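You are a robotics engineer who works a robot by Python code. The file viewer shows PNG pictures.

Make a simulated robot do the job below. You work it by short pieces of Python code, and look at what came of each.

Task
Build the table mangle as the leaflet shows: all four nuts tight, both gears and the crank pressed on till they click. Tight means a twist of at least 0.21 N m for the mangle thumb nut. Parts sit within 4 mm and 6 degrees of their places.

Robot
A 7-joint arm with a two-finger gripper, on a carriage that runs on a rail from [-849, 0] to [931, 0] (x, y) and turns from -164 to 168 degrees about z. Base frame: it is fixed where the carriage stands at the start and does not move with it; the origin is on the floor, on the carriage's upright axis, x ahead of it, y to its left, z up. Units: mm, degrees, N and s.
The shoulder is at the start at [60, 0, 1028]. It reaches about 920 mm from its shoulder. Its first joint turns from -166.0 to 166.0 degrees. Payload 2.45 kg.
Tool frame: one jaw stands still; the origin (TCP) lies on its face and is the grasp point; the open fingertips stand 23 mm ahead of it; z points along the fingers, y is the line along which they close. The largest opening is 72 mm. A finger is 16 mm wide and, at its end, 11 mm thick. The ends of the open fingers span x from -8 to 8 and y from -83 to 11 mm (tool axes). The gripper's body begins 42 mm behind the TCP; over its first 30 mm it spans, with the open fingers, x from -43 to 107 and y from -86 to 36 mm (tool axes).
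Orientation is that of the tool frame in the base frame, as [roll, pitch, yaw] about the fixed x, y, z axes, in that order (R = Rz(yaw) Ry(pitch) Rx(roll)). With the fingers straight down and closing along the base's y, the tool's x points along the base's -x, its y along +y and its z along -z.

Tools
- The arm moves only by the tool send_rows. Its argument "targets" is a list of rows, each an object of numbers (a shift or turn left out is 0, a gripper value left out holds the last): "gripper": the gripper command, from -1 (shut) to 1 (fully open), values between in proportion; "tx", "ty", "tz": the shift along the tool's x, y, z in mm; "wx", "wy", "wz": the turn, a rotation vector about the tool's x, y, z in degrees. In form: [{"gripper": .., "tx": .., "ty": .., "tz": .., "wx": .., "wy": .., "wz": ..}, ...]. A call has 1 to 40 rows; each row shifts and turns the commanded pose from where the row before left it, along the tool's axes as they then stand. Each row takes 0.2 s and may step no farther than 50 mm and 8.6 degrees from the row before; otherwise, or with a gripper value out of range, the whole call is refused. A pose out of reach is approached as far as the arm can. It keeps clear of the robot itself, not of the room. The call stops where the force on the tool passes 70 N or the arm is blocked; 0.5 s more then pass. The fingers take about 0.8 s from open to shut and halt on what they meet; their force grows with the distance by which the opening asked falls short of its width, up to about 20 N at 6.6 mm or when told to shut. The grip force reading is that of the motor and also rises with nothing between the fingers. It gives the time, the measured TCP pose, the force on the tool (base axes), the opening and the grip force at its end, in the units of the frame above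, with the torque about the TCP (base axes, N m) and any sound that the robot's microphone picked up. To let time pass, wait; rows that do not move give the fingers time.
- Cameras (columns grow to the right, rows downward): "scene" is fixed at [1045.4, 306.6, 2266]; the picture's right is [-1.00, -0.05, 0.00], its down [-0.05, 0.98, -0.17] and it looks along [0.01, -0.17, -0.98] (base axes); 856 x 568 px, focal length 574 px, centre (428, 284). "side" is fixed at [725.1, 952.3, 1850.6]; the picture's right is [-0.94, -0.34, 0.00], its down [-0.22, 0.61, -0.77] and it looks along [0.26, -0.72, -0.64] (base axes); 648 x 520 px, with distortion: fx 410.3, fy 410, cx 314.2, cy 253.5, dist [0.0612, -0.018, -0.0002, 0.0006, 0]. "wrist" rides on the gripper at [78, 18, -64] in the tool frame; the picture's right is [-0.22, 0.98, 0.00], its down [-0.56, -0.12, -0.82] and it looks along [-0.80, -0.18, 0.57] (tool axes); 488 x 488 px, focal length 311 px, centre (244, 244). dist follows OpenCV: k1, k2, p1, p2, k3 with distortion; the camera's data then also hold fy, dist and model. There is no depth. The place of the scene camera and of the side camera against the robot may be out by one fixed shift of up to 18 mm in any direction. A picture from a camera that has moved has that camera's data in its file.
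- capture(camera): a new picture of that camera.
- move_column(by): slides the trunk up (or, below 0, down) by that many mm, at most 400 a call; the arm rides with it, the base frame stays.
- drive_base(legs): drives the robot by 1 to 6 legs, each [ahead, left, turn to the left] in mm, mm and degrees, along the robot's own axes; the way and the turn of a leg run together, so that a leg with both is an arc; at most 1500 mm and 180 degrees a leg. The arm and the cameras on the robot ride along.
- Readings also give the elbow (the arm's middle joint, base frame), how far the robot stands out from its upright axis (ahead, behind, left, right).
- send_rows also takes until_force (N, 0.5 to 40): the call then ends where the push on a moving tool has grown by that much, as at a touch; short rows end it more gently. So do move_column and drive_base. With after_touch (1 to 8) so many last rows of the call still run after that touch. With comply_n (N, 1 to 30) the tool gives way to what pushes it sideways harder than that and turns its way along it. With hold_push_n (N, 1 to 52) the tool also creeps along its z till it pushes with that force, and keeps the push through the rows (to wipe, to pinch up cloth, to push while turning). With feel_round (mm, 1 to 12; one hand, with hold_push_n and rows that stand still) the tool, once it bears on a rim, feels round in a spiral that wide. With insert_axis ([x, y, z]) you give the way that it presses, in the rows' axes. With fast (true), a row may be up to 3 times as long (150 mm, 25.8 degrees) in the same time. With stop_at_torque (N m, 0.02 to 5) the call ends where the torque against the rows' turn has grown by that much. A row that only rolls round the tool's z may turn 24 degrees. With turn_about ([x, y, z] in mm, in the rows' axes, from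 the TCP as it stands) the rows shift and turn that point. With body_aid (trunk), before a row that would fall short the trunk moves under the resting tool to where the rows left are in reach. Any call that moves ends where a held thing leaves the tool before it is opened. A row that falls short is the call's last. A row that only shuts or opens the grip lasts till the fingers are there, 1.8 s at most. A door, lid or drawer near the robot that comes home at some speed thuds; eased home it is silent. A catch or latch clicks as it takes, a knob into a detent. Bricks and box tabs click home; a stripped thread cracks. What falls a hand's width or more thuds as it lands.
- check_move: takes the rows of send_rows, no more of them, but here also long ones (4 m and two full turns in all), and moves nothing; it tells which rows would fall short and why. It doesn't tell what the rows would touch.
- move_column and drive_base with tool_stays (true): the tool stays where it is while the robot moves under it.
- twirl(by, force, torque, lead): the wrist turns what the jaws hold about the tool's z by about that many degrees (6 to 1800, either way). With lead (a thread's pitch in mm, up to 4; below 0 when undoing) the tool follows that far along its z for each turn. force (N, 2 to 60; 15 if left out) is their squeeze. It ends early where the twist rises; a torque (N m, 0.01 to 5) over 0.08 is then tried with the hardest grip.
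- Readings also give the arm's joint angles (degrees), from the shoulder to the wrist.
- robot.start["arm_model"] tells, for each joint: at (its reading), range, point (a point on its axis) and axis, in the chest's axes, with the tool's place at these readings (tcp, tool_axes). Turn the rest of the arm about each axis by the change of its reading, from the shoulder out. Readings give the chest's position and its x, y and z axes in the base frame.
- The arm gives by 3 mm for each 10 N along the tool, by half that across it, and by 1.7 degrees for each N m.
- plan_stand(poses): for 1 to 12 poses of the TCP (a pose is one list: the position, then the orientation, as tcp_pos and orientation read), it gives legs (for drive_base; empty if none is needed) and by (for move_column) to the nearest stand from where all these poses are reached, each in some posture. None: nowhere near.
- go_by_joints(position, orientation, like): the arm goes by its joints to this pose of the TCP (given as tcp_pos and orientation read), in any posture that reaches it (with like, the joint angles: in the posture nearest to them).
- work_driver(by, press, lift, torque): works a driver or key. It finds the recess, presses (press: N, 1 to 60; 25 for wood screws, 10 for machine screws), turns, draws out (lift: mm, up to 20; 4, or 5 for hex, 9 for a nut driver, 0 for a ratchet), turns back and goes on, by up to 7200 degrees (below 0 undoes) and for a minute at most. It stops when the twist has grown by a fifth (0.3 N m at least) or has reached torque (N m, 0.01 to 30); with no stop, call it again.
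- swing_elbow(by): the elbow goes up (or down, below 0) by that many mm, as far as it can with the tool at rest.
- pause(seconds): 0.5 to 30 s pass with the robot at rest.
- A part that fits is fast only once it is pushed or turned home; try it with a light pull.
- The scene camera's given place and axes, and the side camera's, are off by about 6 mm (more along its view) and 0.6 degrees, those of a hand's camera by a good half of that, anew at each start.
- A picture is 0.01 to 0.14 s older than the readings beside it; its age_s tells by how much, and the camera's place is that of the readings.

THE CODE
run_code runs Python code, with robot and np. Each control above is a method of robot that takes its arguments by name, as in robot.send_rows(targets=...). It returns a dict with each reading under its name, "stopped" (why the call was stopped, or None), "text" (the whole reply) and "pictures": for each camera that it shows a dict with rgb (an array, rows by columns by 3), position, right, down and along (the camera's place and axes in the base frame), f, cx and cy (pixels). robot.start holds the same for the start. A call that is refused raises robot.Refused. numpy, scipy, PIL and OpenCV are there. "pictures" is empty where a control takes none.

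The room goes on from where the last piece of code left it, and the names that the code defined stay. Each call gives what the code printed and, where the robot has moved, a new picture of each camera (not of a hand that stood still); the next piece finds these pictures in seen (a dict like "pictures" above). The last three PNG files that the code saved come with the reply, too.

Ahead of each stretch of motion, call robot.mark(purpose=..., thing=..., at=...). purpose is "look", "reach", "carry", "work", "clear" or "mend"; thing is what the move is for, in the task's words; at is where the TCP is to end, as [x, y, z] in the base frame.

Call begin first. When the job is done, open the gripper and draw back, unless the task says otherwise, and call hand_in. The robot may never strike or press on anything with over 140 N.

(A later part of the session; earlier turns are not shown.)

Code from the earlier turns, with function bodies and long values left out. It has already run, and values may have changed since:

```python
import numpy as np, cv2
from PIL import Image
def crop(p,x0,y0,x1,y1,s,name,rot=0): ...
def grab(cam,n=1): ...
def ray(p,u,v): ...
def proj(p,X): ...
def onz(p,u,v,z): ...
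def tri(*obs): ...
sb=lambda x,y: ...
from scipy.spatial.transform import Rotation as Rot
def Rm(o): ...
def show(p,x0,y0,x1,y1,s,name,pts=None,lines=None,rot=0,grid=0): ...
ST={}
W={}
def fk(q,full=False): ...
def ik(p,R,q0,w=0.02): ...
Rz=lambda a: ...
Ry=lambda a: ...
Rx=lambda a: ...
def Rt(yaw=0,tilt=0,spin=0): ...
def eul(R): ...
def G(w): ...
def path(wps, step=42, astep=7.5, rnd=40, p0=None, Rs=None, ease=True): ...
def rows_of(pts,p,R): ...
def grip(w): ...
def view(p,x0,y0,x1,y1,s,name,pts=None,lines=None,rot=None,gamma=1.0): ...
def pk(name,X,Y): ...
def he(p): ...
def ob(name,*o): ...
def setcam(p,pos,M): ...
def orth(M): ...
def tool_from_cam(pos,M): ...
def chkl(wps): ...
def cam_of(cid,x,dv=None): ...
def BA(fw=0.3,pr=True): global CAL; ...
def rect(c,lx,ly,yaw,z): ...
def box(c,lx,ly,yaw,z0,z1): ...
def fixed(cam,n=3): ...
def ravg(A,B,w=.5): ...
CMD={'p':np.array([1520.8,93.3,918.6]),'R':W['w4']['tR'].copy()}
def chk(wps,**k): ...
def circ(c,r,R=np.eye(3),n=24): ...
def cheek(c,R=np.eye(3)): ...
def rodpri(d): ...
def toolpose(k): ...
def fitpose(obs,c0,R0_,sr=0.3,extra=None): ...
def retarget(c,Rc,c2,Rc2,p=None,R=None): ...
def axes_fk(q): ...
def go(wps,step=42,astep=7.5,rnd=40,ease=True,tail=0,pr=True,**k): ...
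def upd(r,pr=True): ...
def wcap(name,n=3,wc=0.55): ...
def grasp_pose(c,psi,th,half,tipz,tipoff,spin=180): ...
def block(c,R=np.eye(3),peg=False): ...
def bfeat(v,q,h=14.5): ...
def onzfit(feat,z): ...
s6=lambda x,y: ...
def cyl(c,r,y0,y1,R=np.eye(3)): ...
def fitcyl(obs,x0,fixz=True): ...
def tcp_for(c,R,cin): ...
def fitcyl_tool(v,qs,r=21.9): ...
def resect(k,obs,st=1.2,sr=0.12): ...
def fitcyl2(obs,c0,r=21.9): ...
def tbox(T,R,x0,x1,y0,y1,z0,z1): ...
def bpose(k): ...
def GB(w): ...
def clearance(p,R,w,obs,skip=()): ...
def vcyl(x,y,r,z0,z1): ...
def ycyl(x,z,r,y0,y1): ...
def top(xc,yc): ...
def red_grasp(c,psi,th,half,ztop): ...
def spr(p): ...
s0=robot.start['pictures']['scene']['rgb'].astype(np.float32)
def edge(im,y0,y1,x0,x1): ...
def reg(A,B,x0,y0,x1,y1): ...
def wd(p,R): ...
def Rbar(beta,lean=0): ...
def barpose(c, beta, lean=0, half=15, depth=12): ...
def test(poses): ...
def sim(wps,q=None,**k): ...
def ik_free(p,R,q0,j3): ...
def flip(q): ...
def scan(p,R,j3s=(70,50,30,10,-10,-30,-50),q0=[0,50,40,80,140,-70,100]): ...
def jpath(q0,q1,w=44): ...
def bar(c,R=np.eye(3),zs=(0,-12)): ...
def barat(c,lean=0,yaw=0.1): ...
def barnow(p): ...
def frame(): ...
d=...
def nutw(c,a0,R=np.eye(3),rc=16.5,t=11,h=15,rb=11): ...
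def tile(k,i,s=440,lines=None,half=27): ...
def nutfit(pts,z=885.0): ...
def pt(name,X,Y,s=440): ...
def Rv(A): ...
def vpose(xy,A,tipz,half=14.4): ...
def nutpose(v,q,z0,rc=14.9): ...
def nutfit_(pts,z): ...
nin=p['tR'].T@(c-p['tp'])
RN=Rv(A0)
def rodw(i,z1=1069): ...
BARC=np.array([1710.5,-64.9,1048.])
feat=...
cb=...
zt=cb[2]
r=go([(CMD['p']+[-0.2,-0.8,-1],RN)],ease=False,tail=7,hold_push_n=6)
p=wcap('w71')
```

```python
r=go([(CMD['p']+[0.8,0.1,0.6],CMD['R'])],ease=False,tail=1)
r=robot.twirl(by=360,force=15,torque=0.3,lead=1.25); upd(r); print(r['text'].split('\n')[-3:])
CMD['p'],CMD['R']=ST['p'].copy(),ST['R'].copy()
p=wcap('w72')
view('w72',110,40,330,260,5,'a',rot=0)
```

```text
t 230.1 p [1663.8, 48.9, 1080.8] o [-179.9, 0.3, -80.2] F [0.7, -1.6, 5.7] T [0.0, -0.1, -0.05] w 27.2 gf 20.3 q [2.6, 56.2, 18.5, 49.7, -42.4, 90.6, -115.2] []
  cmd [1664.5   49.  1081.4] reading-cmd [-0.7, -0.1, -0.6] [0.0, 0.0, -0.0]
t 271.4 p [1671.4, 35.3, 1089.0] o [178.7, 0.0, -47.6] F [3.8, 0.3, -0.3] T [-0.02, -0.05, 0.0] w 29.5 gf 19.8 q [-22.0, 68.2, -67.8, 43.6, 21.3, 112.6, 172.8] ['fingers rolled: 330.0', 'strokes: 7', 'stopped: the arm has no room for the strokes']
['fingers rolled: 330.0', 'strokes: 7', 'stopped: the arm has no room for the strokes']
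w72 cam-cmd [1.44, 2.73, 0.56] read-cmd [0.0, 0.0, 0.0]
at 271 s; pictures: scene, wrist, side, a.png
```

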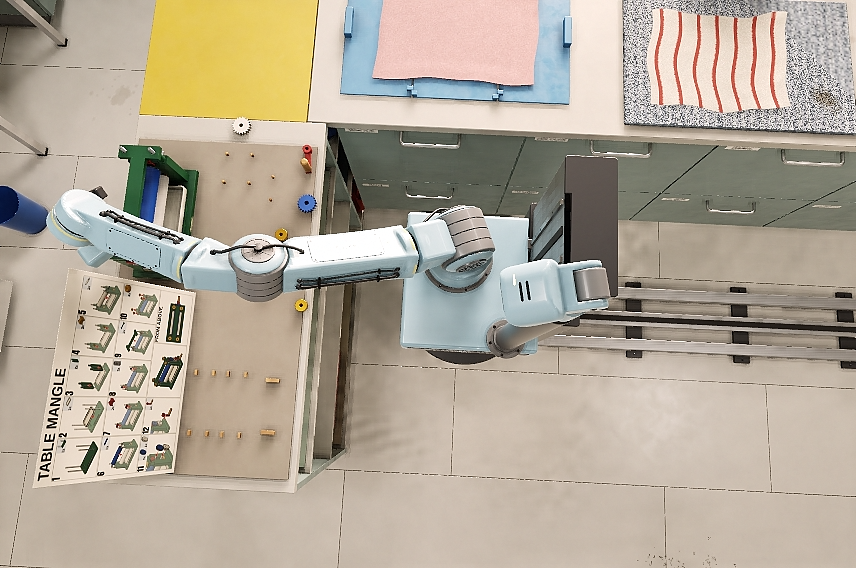

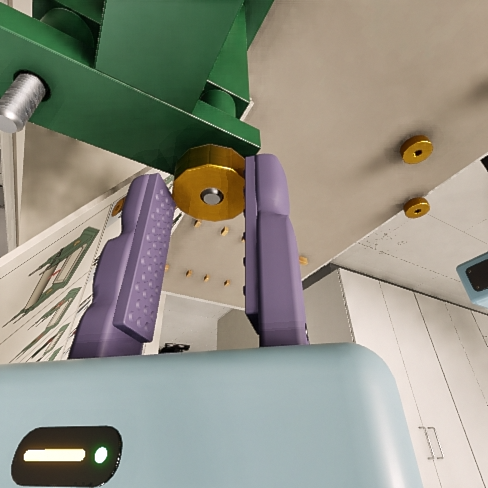

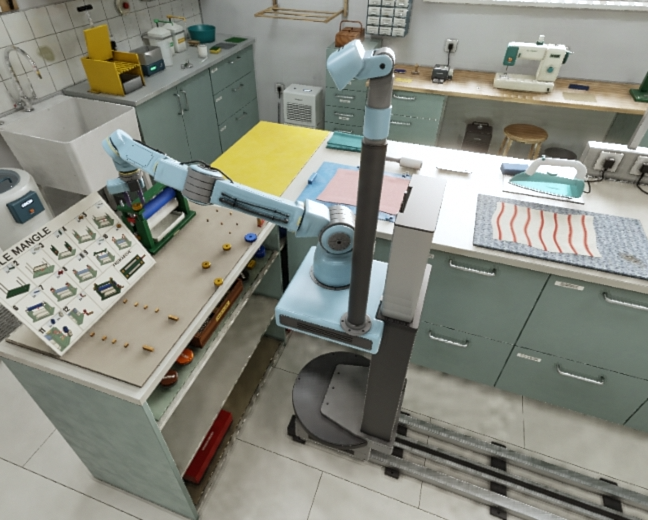

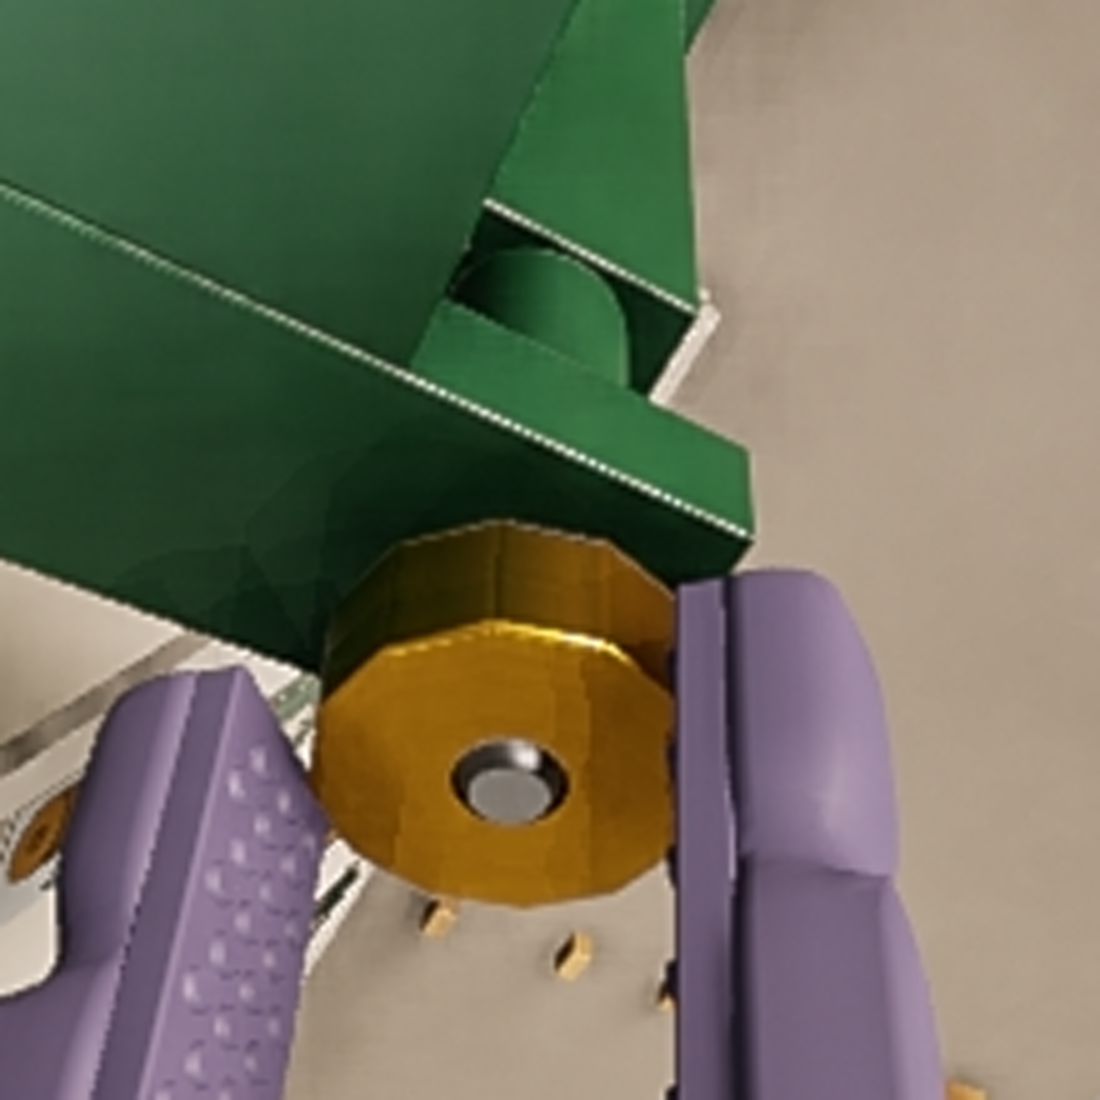

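```python
print(r['text'])
cur=np.mean([robot.capture(camera='scene')['pictures']['scene']['rgb'].astype(np.float32) for _ in range(2)],0)
for nm,b in dict(corner=(178,273,190,283),leaf=(188,288,200,298),leaf2=(30,480,42,492),leaf3=(63,266,75,276),rodFR=(116,143,123,150)).items():
    print(nm,reg(s0,cur,*b))
p=W['w72']
c,a0,e=nutpose('a',[(497,620),(608,640),(385,645),(320,715),(313,795),(362,860),(440,897),(525,907),(610,892)],1068); print(c,a0,e,p['tR'].T@(c-p['tp']))
print('rod top',onz(*pk('a',507,795),c[2]+1))
```

```text
clock: 271.4
tcp_pos: [1671.4, 35.3, 1089.0]
orientation: [178.7, 0.0, -47.6]
contact_force: [3.8, 0.3, -0.3]
ft_torque: [-0.02, -0.05, 0.0]
width: 29.5
gripper_force: 19.8
joint angles: [-22.0, 68.2, -67.8, 43.6, 21.3, 112.6, 172.8]
elbow: [1354.1, 108.8, 1243.5]
trunk travel left (down, up): [-588.0, 2.0]
robot x, y, heading: [932.2, 0.8, -0.2]
stands out: [817.0, 1989.0, 232.0, 219.0]
chest position: [928.9, 1.7, 1103.9]
chest axes: [[1.0, -0.006, -0.0003], [0.006, 1.0, 0.0], [0.0003, 0.0, 1.0]]
fingers rolled: 330.0
strokes: 7
stopped: the arm has no room for the strokes
corner (array([-0.6,  0.1]), 3184)
leaf (array([-0.1, -0.2]), 1902)
leaf2 (array([ 0.1, -0.2]), 183)
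leaf3 (array([0.5, 0.4]), 1251)
rodFR (array([ 0.6, -0.5]), 4080)
[1678.1   48.2 1068.8] 0.9556863500600375 0.4012110764854917 [ -4.8 -13.5  20. ]
rod top [1678.2   48.9 1069.8]
at 271 s; pictures: none, as the robot has not moved
```

```python
a=np.concatenate([s0[255:300,55:205],cur[255:300,55:205]],0).astype(np.uint8)
Image.fromarray(cv2.resize(a,None,fx=8,fy=8,interpolation=cv2.INTER_CUBIC)).save('a.png')
for nm,b in dict(l1=(40,400,70,440),l2=(150,440,178,470),l3=(75,330,110,360),b1=(190,166,203,178)).items(): print(nm,reg(s0,cur,*b))
sdd=robot.capture(camera='side')['pictures']['side']['rgb'].astype(np.float32); sd00=robot.start['pictures']['side']['rgb'].astype(np.float32)
for nm,b in dict(l1=(20,250,60,290),l2=(60,300,100,330),l3=(70,205,100,235),base=(145,245,162,258)).items(): print('side',nm,reg(sd00,sdd,*b))
```

```text
l1 (array([ 0. , -0.1]), 240)
l2 (array([-0., -0.]), 582)
l3 (array([-0., -0.]), 255)
b1 (array([-0.,  0.]), 2675)
side l1 (array([ 0., -0.]), 28)
side l2 (array([-0.1, -0.1]), 1615)
side l3 (array([0., 0.]), 242)
side base (array([0.2, 0.2]), 865)
at 271 s; pictures: a.png
```

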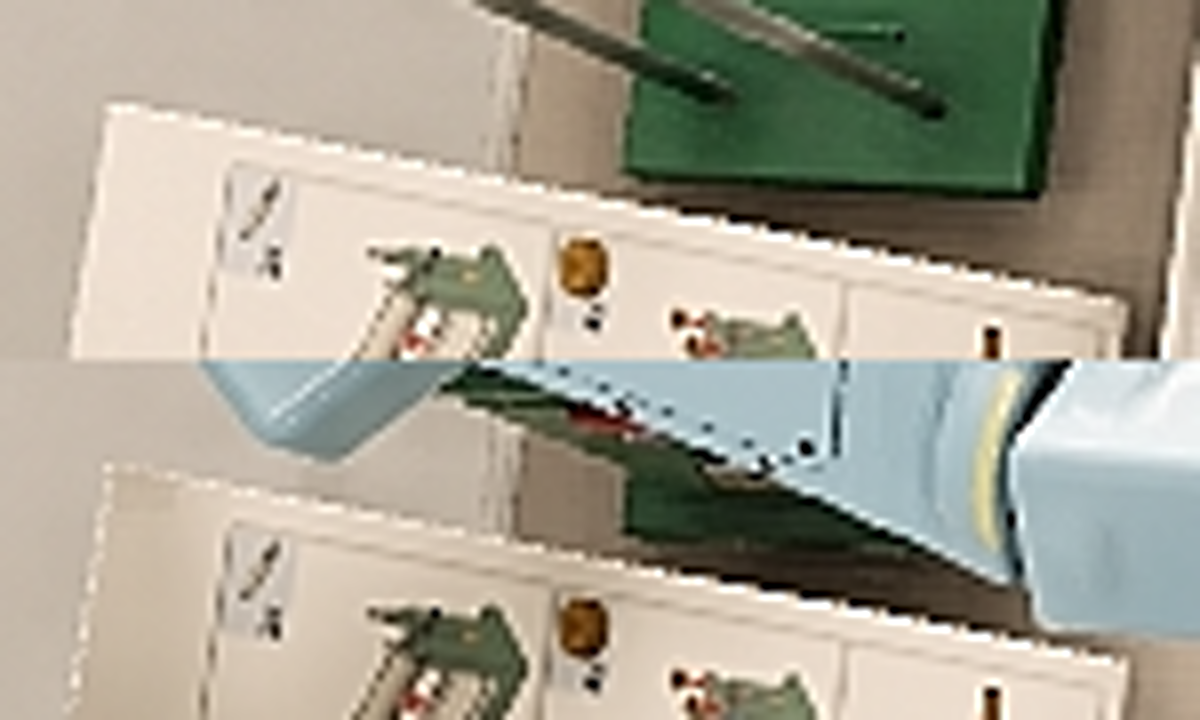

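```python
HALF=14.1
def rollrows(total,mx=24,ease=True,**first):
    n=int(np.ceil(abs(total)/mx)); v=np.ones(n)
    if ease and n>=3:
        v=np.r_[.55,np.ones(n-1),.45]
    return [{'wz':float(total*a/v.sum())} for a in v]
def roll(total,half=HALF,mx=24,ease=True,pr=True,tail=0,**k):
    R0_=CMD['R'].copy(); c=CMD['p']+R0_@[0,-half,0]; S0=ST['R'].copy()
    r=robot.send_rows(targets=rollrows(total,mx,ease)+[{'tx':0.0}]*tail,turn_about=[0,-float(half),0],**k); upd(r,pr)
    done=total
    if r['stopped']:
        M=R0_.T@ST['R']; a=np.degrees(np.arctan2(M[1,0],M[0,0])); done=a+360*np.round((total/2-a)/360)
    CMD['R']=R0_@Rz(done); CMD['p']=c-CMD['R']@[0,-half,0]
    return r,done
def azim(R): return float(np.degrees(np.arctan2(R[1,0],R[0,0])))
robot.mark(purpose='mend',thing='thumb nut',at=[1660.,46.,1082.])
grip(38)
AX=np.array([1678.0,49.5])
p1,R1=vpose(AX,-47.6,1074,18.5)
r=go([(p1,R1)],step=8)
print(robot.check_move(targets=rollrows(-333.6))['text'])
r,d=roll(-333.6,half=18.5)
print(d,azim(CMD['R']),np.round(ST['p']-CMD['p'],1))
p=wcap('w73')
view('w73',110,40,330,260,5,'a',rot=0,lines=nutw([*AX,1068.3],1,rc=15,rb=9.5))
```

```text
t 272.8 p [1671.4, 34.5, 1087.7] o [178.7, 0.0, -47.6] F [-0.2, 0.0, 0.3] T [-0.02, 0.01, 0.04] w 38.1 gf 0.0 q [-21.9, 68.2, -67.8, 43.6, 21.3, 112.5, 172.8] ['mean force: [0.04, -0.35, -0.04]']
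t 273.6 p [1664.9, 37.4, 1096.8] o [179.9, 0.1, -47.8] F [-0.5, 0.6, 0.0] T [-0.03, -0.02, -0.02] w 38.1 gf 0.0 q [-24.4, 68.1, -72.7, 47.8, 25.2, 113.3, 169.4] []
  cmd [1664.3   37.  1097. ] reading-cmd [0.56, 0.37, -0.2] [0.01, 0.14, -0.2]
every row is in reach
Traceback (most recent call last):
  File "code135", line 22, in <module>
    r,d=roll(-333.6,half=18.5)
        ~~~~^^^^^^^^^^^^^^^^^^
  File "code135", line 9, in roll
    r=robot.send_rows(targets=rollrows(total,mx,ease)+[{'tx':0.0}]*tail,turn_about=[0,-float(half),0],**k); upd(r,pr)
Refused: row 1 steps farther than a row can; nothing moved
at 274 s; pictures: scene, wrist, side
```

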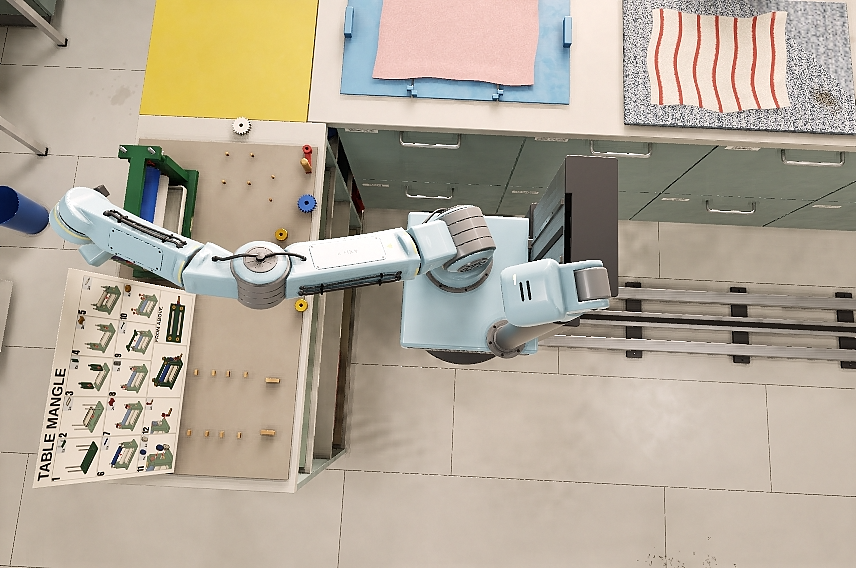

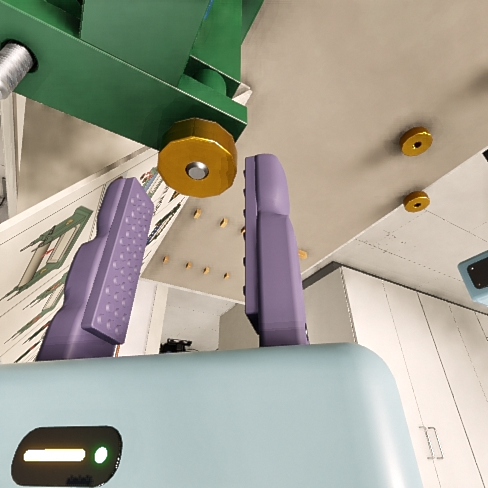

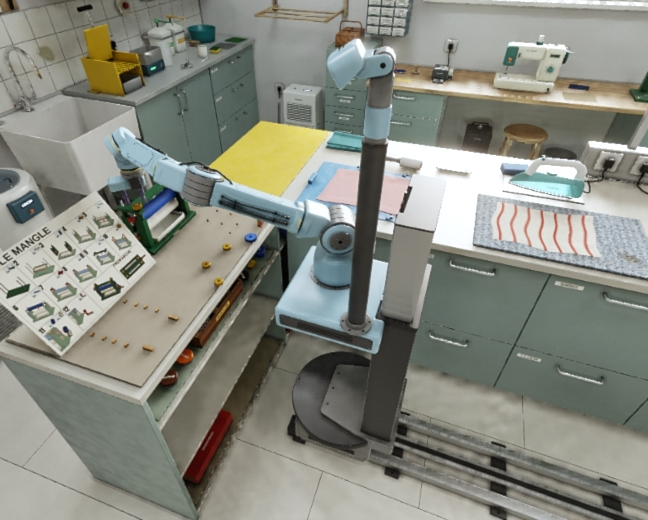

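```python
r=robot.send_rows(targets=rollrows(-333.6)); upd(r)
CMD['R']=CMD['R']@Rz(-333.6); print(azim(CMD['R']),r['stopped'])
if not r['stopped']:
    p1,R1=vpose(AX,-74,1073,18.5)
    r=go([(p1,R1)],step=8)
p=wcap('w73')
view('w73',110,40,330,260,5,'a',rot=0,lines=nutw([*AX,1068.3],1,rc=15,rb=9.5))
```

```text
t 277.1 p [1665.4, 37.3, 1096.3] o [179.8, 0.0, -73.9] F [0.2, 0.7, 0.1] T [-0.01, 0.02, 0.01] w 38.1 gf 0.1 q [-1.5, 54.8, 5.4, 47.4, -32.6, 93.7, -128.9] []
-74.00000000000001 None
t 278.0 p [1661.0, 45.7, 1096.1] o [179.6, 0.0, -74.2] F [0.6, 0.4, -0.1] T [0.0, 0.03, 0.01] w 38.1 gf 0.1 q [-2.1, 54.0, 5.5, 49.2, -32.1, 92.3, -127.3] []
  cmd [1660.2   44.4 1096. ] reading-cmd [0.78, 1.3, 0.1] [-0.11, 0.38, -0.2]
w73 cam-cmd [0.91, 1.18, 0.43] read-cmd [0.78, 1.3, 0.1]
at 278 s; pictures: scene, wrist, side, a.png
```

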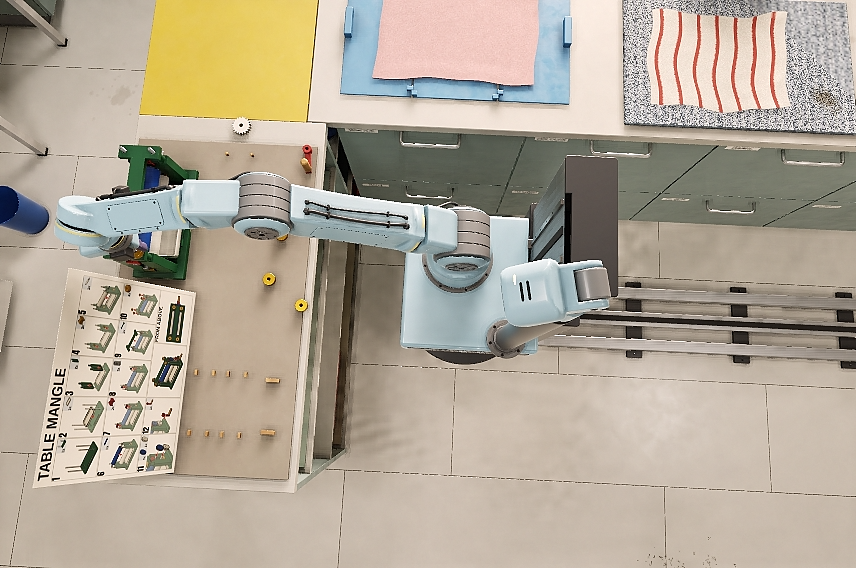

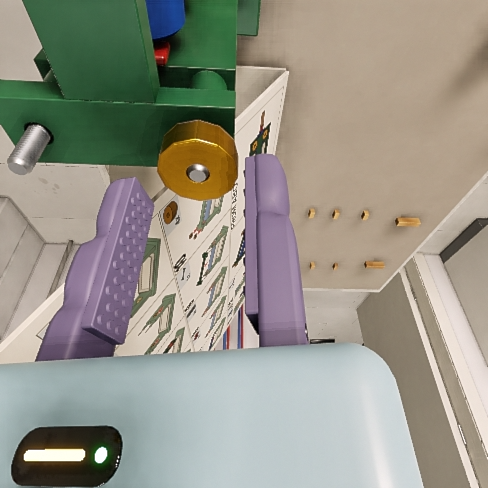

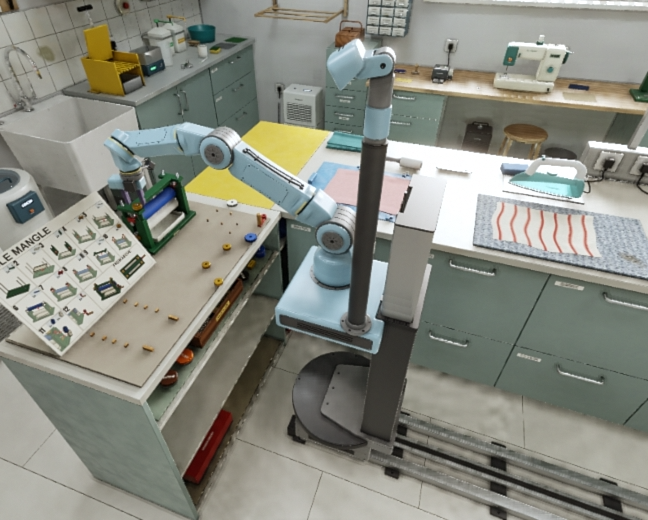

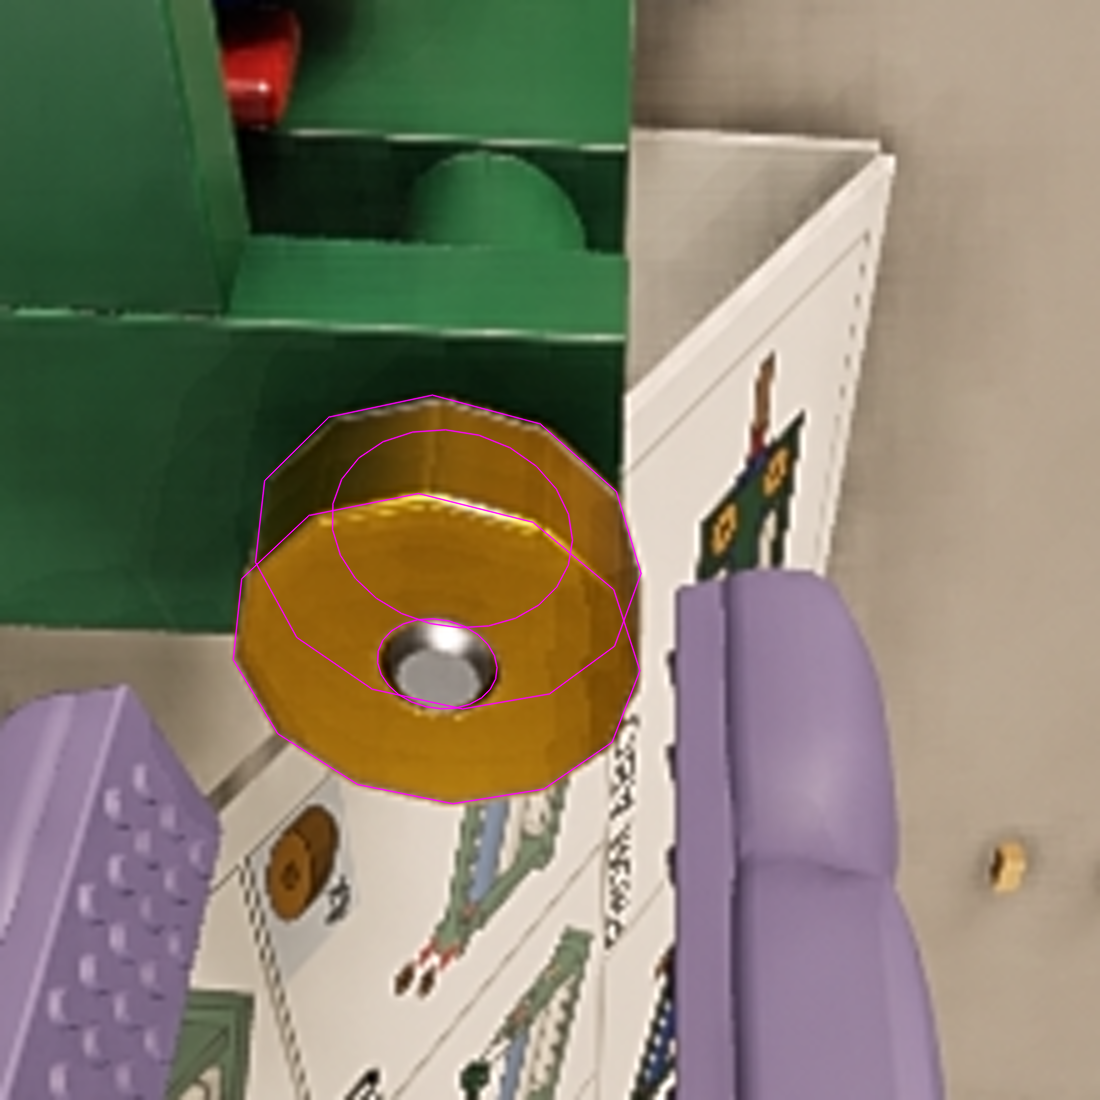

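```python
def npose(ax,A,z,half,th=0,spin=180):
    # ax: nut axis; z: height of the pads' lowest corner
    R=Rt(A,th,spin); t=np.radians(th); u=Rz(A)@[1.,0,0]
    off=0 if th==0 else 8*np.cos(t)-1
    tip=np.array([ax[0],ax[1],z+8*np.sin(t)])+u*off+R[:,1]*half
    return tip-23*R[:,2],R
def prows(poses):
    rows=[];p,R=CMD['p'].copy(),CMD['R'].copy()
    for it in poses:
        if isinstance(it,dict): rows.append(it); continue
        pp,RR=it[:2]; d=R.T@(pp-p); w=np.degrees(Rot.from_matrix(R.T@RR).as_rotvec())
        row=dict(zip(('tx','ty','tz','wx','wy','wz'),[round(float(v),4) for v in np.r_[d,w]]))
        if len(it)>2: row['gripper']=G(it[2])
        rows.append(row); p,R=pp,RR
    return rows,p,R
def arc(A0,A1,mx):
    n=int(np.ceil(abs(A1-A0)/mx)); v=np.r_[.55,np.ones(n-1),.45] if n>=3 else np.ones(n)
    return A0+(A1-A0)*np.cumsum(v)/v.sum()
def tq(r,ax):
    F=np.array(r['contact_force']);T=np.array(r['ft_torque']); d=(np.array(r['tcp_pos'])[:2]-ax)/1000
    return round(float(T[2]+d[0]*F[1]-d[1]*F[0]),3)
def say(tag,r,ax): print(tag,'t',r['clock'],'A',round(azim(ST['R']),1),'F',r['contact_force'],'Tz',r['ft_torque'][2],'Tax',tq(r,ax),'w',r['width'],'gf',r['gripper_force'],'e',np.round(ST['p']-CMD['p'],1).tolist(),'q',np.round(r['joint angles']).astype(int).tolist(),(r['stopped'] or '')[:70],[l for l in r['text'].split('\n') if 'sound' in l or 'heard' in l])
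def forward(ax,A0,A1,z,dz,mx=18,th=0,spin=180,lim=0.3):
    As=arc(A0,A1,mx); rows,p,R=prows([npose(ax,a,z-dz*(a-A0)/(A1-A0),HALF,th,spin) for a in As])
    r=robot.send_rows(targets=rows,fast=mx>8.5,stop_at_torque=lim); upd(r,False); A=A1
    if r['stopped']:
        a=azim(ST['R']@Rt(0,th,spin).T); A=a+360*np.round(((A0+A1)/2-a)/360); p,R=npose(ax,A,z-dz*(A-A0)/(A1-A0),HALF,th,spin)
    CMD['p'],CMD['R']=p,R; say('fwd',r,ax); return r,A
def back(ax,A1,A0,z,mx=24,th=0,spin=180,close=True,gap=4):
    P=[{'gripper':G(29+2*gap)},npose(ax,A1,z,HALF+gap*.8,th,spin)]+[npose(ax,a,z,HALF+gap,th,spin) for a in arc(A1,A0,mx)]
    if close: P+=[npose(ax,A0,z,HALF,th,spin),{'tx':0.0},{'gripper':-1.0}]
    rows,p,R=prows(P); r=robot.send_rows(targets=rows,fast=mx>8.5); upd(r,False); CMD['p'],CMD['R']=p,R; say('back',r,ax); return r
AX=np.array([1678.4,49.2]); Z=1054.8
robot.mark(purpose='work',thing='thumb nut',at=[float(v) for v in npose(AX,-74,Z,HALF)[0]])
r=go([npose(AX,-74,Z+2,18),npose(AX,-74,Z,HALF)],step=8,rnd=0,pr=False)
r=grip(0); say('grip',r,AX)
r,A=forward(AX,-74,-254,Z,0.6)
p=wcap('w74')
view('w74',110,40,330,260,5,'a',rot=0)
```

```text
t 279.7 p [1664.6, 46.1, 1076.9] o [179.4, -0.1, -74.1] F [-2.4, -1.4, -0.2] T [0.0, 0.01, 0.02] w 28.0 gf 20.3 q [-2.2, 55.7, 5.6, 48.8, -31.7, 90.8, -126.5] ['mean force: [-1.87, -0.78, -0.08]']
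grip t 279.7 A -74.1 F [-2.4, -1.4, -0.2] Tz 0.02 Tax 0.032 w 28.0 gf 20.3 e [-0.2, 0.8, -0.9] q [-2, 56, 6, 49, -32, 91, -126]  []
fwd t 282.3 A 105.5 F [-3.5, -1.9, 1.8] Tz 0.01 Tax -0.003 w 27.2 gf 19.5 e [0.1, -0.1, -1.5] q [-12, 65, -31, 33, -4, 104, 37]  []
w74 cam-cmd [-0.46, 0.85, 0.33] read-cmd [0.15, -0.09, -1.5]
at 282 s; pictures: scene, wrist, side, a.png
```

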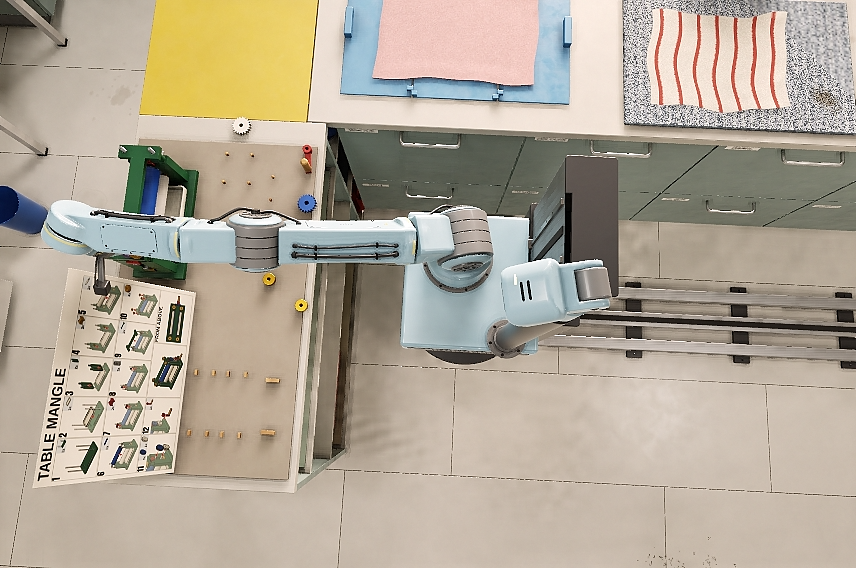

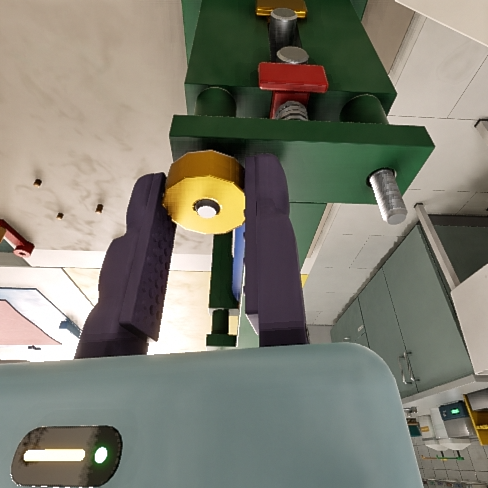

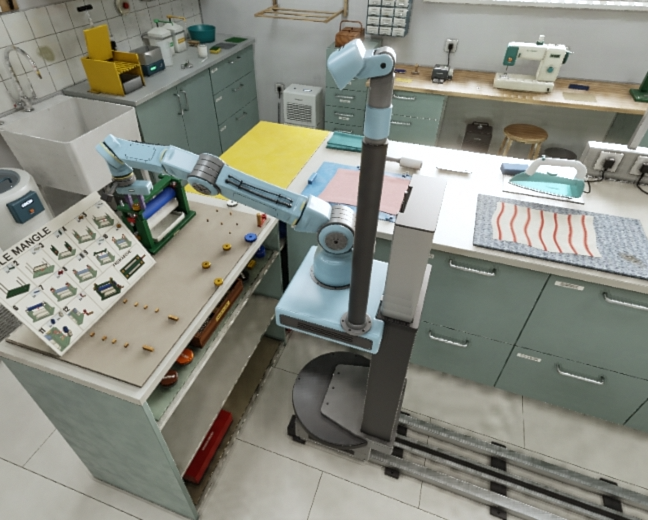

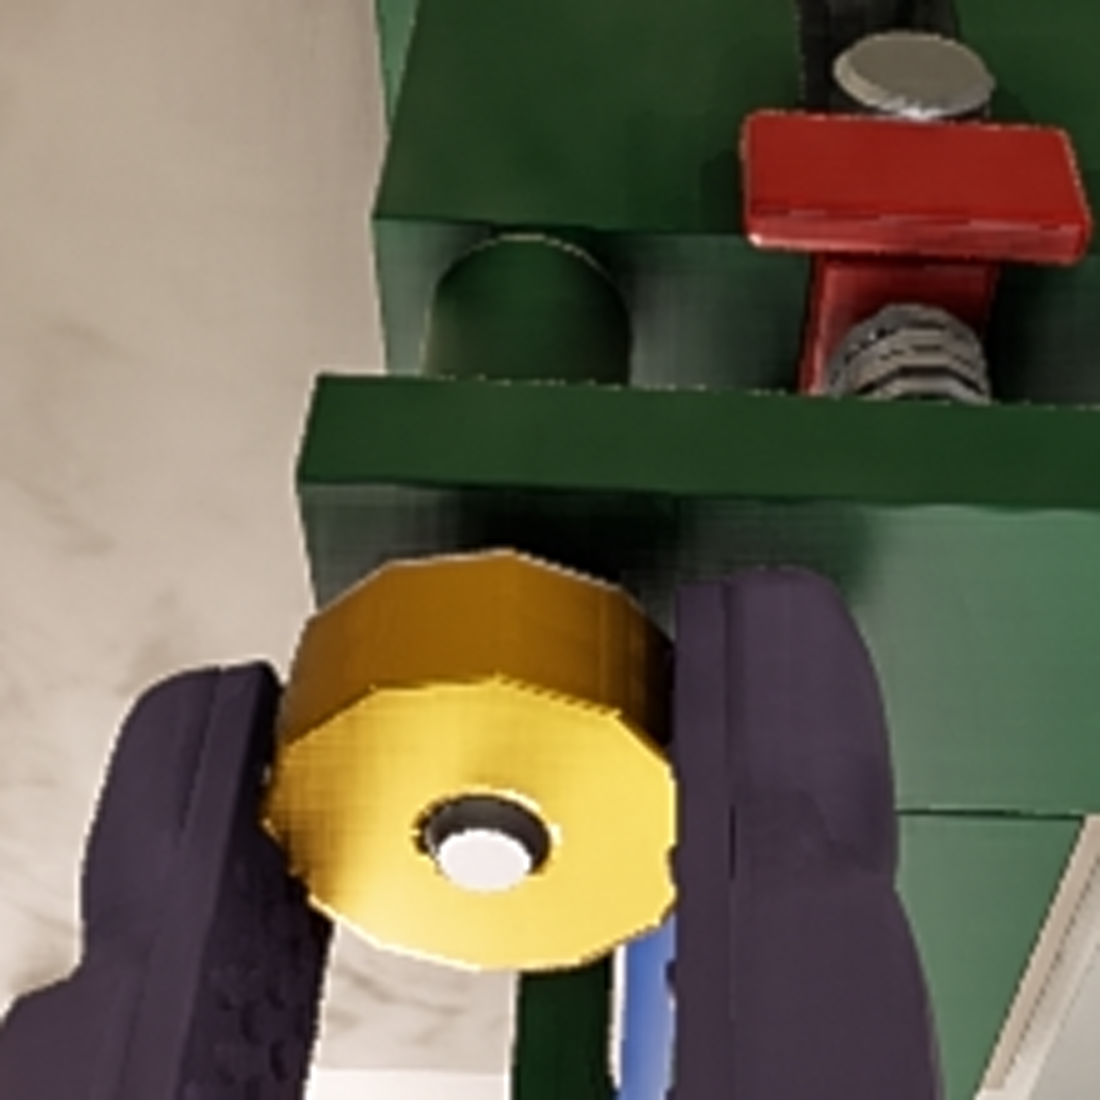

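```python
AX=AX+[-0.4,-0.25]; Z=1054.0; turned=330+180
for k in range(3):
    r=back(AX,A,-44,Z)
    if r['stopped']: break
    r,A=forward(AX,-44,-254,Z,0.7); Z-=0.7; turned+=-44-A
    if r['stopped']: break
print(turned,Z)
p=wcap('w75')
view('w75',110,40,330,260,5,'a',rot=0)
```

```text
back t 286.0 A -43.9 F [0.8, 1.0, -1.0] Tz 0.02 Tax 0.018 w 28.6 gf 20.3 e [0.6, 0.8, -1.9] q [0, 56, 9, 48, -35, 91, -156]  []
fwd t 288.9 A 105.6 F [2.2, 2.1, -0.2] Tz 0.01 Tax 0.03 w 28.6 gf 20.6 e [1.1, 0.9, -2.7] q [-12, 65, -30, 33, -5, 103, 38]  []
back t 292.4 A -44.0 F [1.6, 2.0, 0.8] Tz 0.0 Tax -0.005 w 28.6 gf 19.8 e [0.8, 1.9, -1.5] q [0, 56, 10, 48, -36, 91, -155]  []
fwd t 295.5 A 105.6 F [4.7, 4.6, 0.5] Tz 0.01 Tax 0.053 w 28.6 gf 19.8 e [0.1, 0.4, -2.2] q [-12, 65, -30, 33, -6, 104, 38]  []
back t 299.4 A -44.1 F [5.0, 4.0, -0.2] Tz -0.01 Tax -0.001 w 27.2 gf 19.8 e [0.8, 1.1, -2.1] q [1, 57, 13, 48, -38, 91, -154]  []
fwd t 302.6 A 112.6 F [-0.9, -0.5, 0.6] Tz 0.01 Tax 0.008 w 27.2 gf 20.0 e [0.1, 0.1, -2.1] q [-11, 64, -25, 34, -9, 102, 33] stopped in row 13: the torque grew by the amount asked; the commanded  []
1133.4 1051.8999999999999
w75 cam-cmd [-0.19, 1.32, -1.08] read-cmd [0.08, 0.13, -2.12]
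at 303 s; pictures: scene, wrist, side, a.png
```

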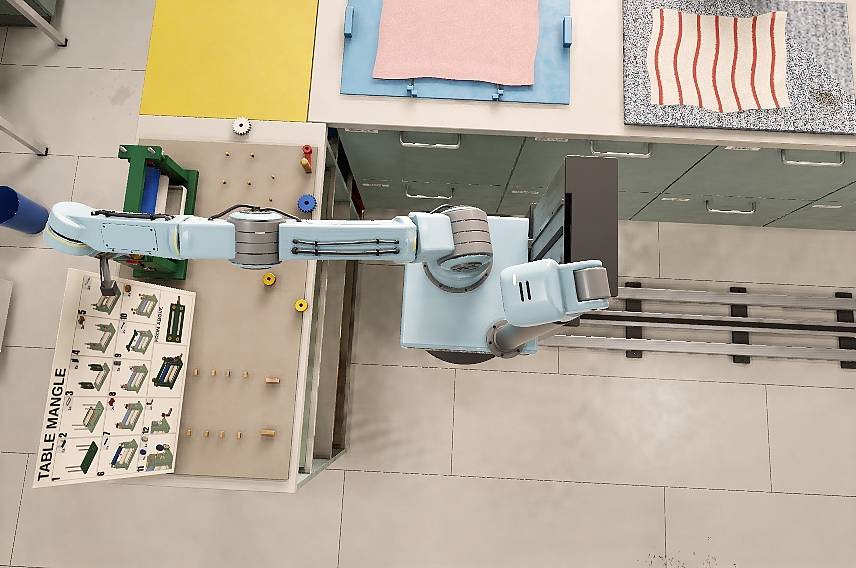

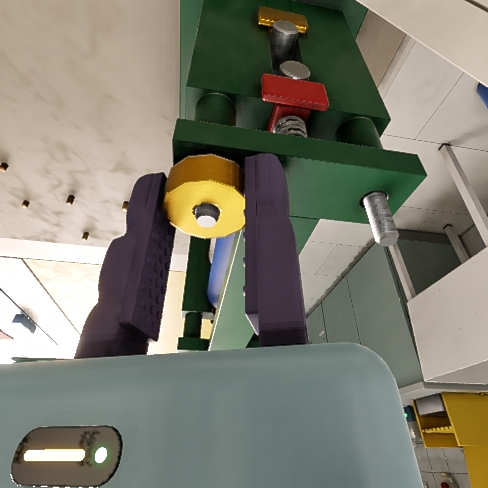

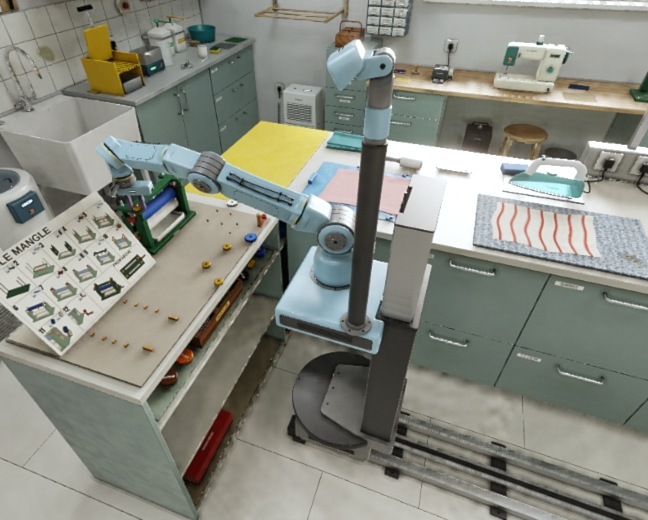

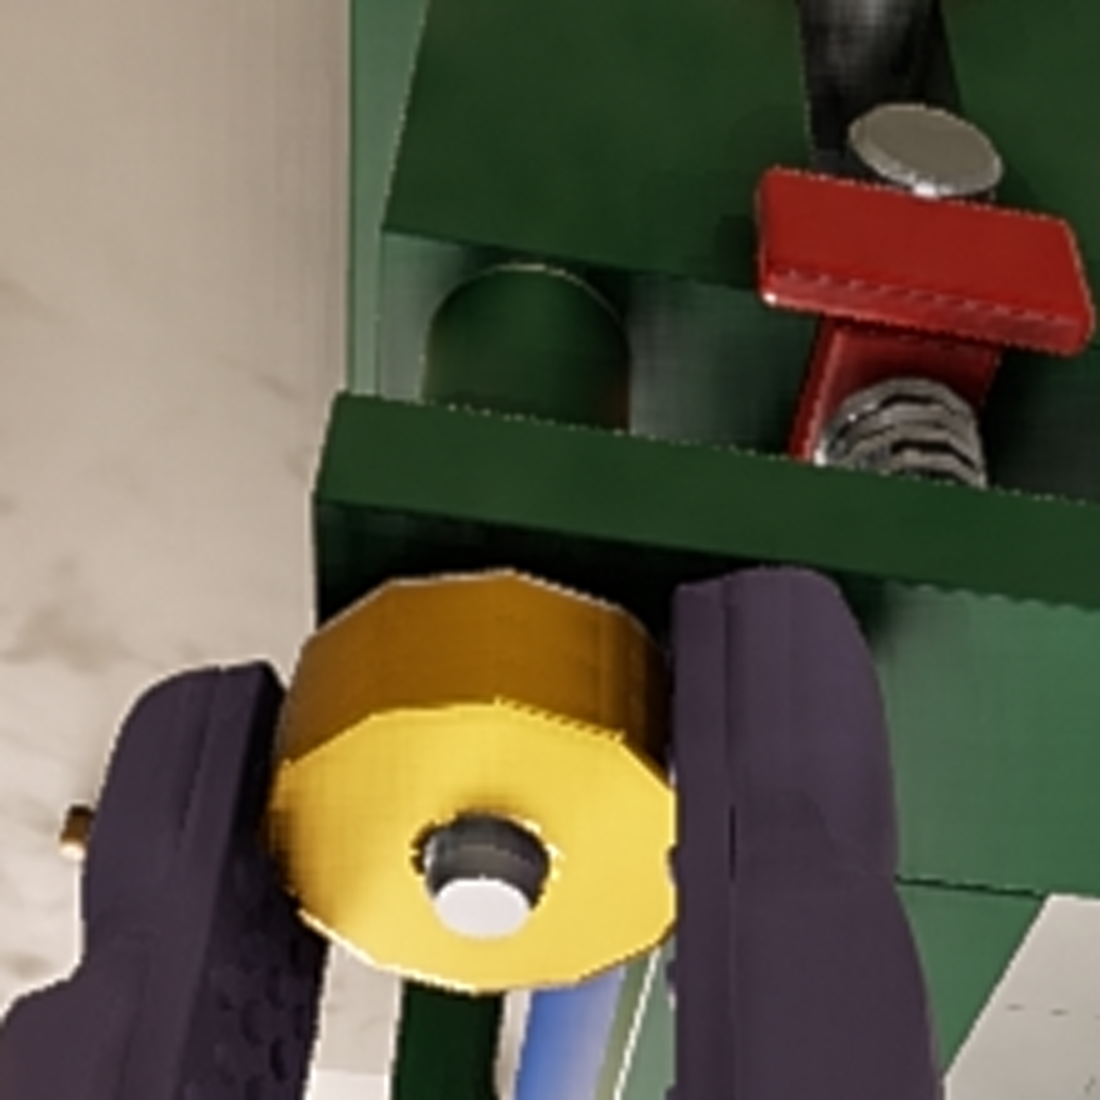

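```python
Z=1052.0
def creep(ax,A,z,step=4,n=8,goal=0.29,th=0,spin=180):
    for k in range(n):
        A-=step; rows,p,R=prows([npose(ax,A,z,HALF,th,spin),{'tx':0.0}])
        r=robot.send_rows(targets=rows); upd(r,False); CMD['p'],CMD['R']=p,R; say('creep',r,ax)
        if tq(r,ax)>goal or r['stopped']: break
    return r,A
r,A=creep(AX,A,Z,n=5)
```

```text
creep t 303.2 A 109.2 F [1.3, -0.8, 0.6] Tz 0.42 Tax 0.402 w 27.8 gf 19.6 e [-0.1, 1.0, -2.3] q [-12, 64, -26, 34, -8, 102, 36]  []
at 303 s; pictures: scene, wrist, side
```

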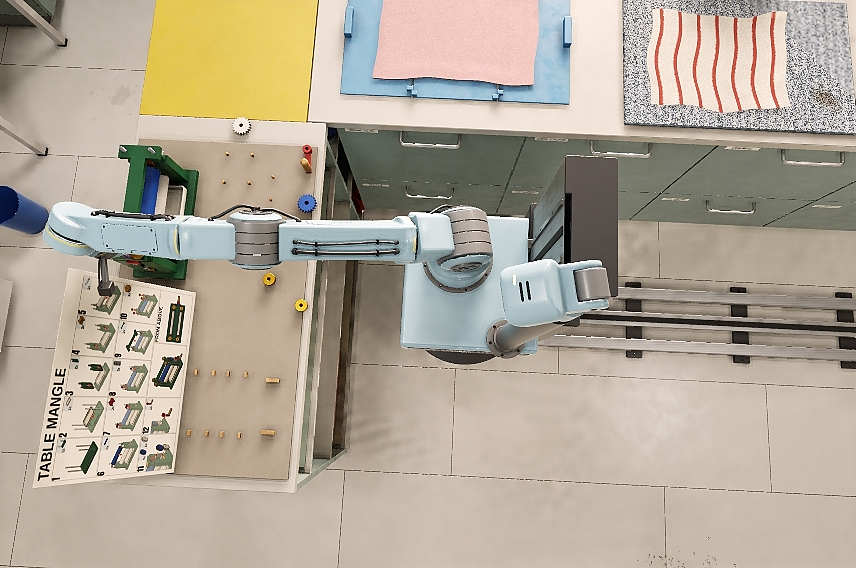

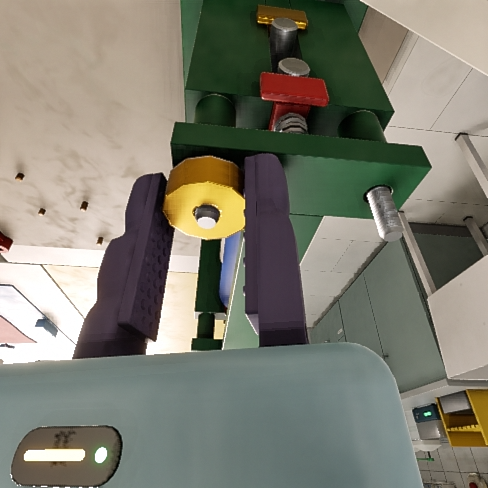

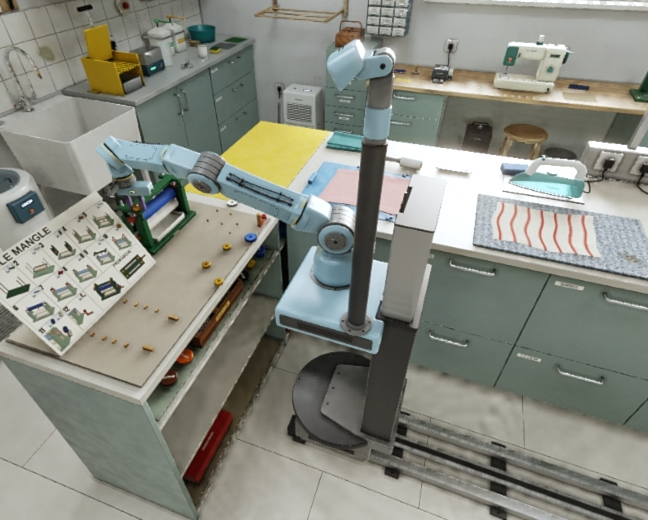

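```python
print(r['text'])
view('w75',110,40,330,260,5,'a',rot=0)
c,a0,e=nutpose('a',[(497,700),(622,735),(372,712),(283,765),(266,830),(300,915),(385,968),(483,995),(590,980),(668,938)],1064); print(c,a0,e)
view('w75',160,100,440,260,4,'b',rot=0,gamma=0.6)
```

```text
clock: 303.2
tcp_pos: [1691.3, 54.4, 1072.7]
orientation: [179.9, -0.1, 109.2]
contact_force: [1.3, -0.8, 0.6]
ft_torque: [0.0, 0.01, 0.42]
width: 27.8
gripper_force: 19.6
joint angles: [-11.6, 64.2, -26.0, 34.2, -8.2, 101.9, 36.1]
elbow: [1365.5, 59.1, 1248.4]
joints allow a turn about the tool's z of: [150.0, -220.0]
trunk travel left (down, up): [-588.0, 2.0]
robot x, y, heading: [932.1, 0.8, -0.2]
stands out: [825.0, 1989.0, 232.0, 219.0]
chest position: [928.5, -1.9, 1104.1]
chest axes: [[1.0, -0.006, -0.0001], [0.006, 1.0, 0.0], [0.0001, 0.0, 1.0]]
[1679.1   48.8 1065.4] 2.691615927861473 0.5005120237853369
at 303 s; pictures: a.png, b.png
```

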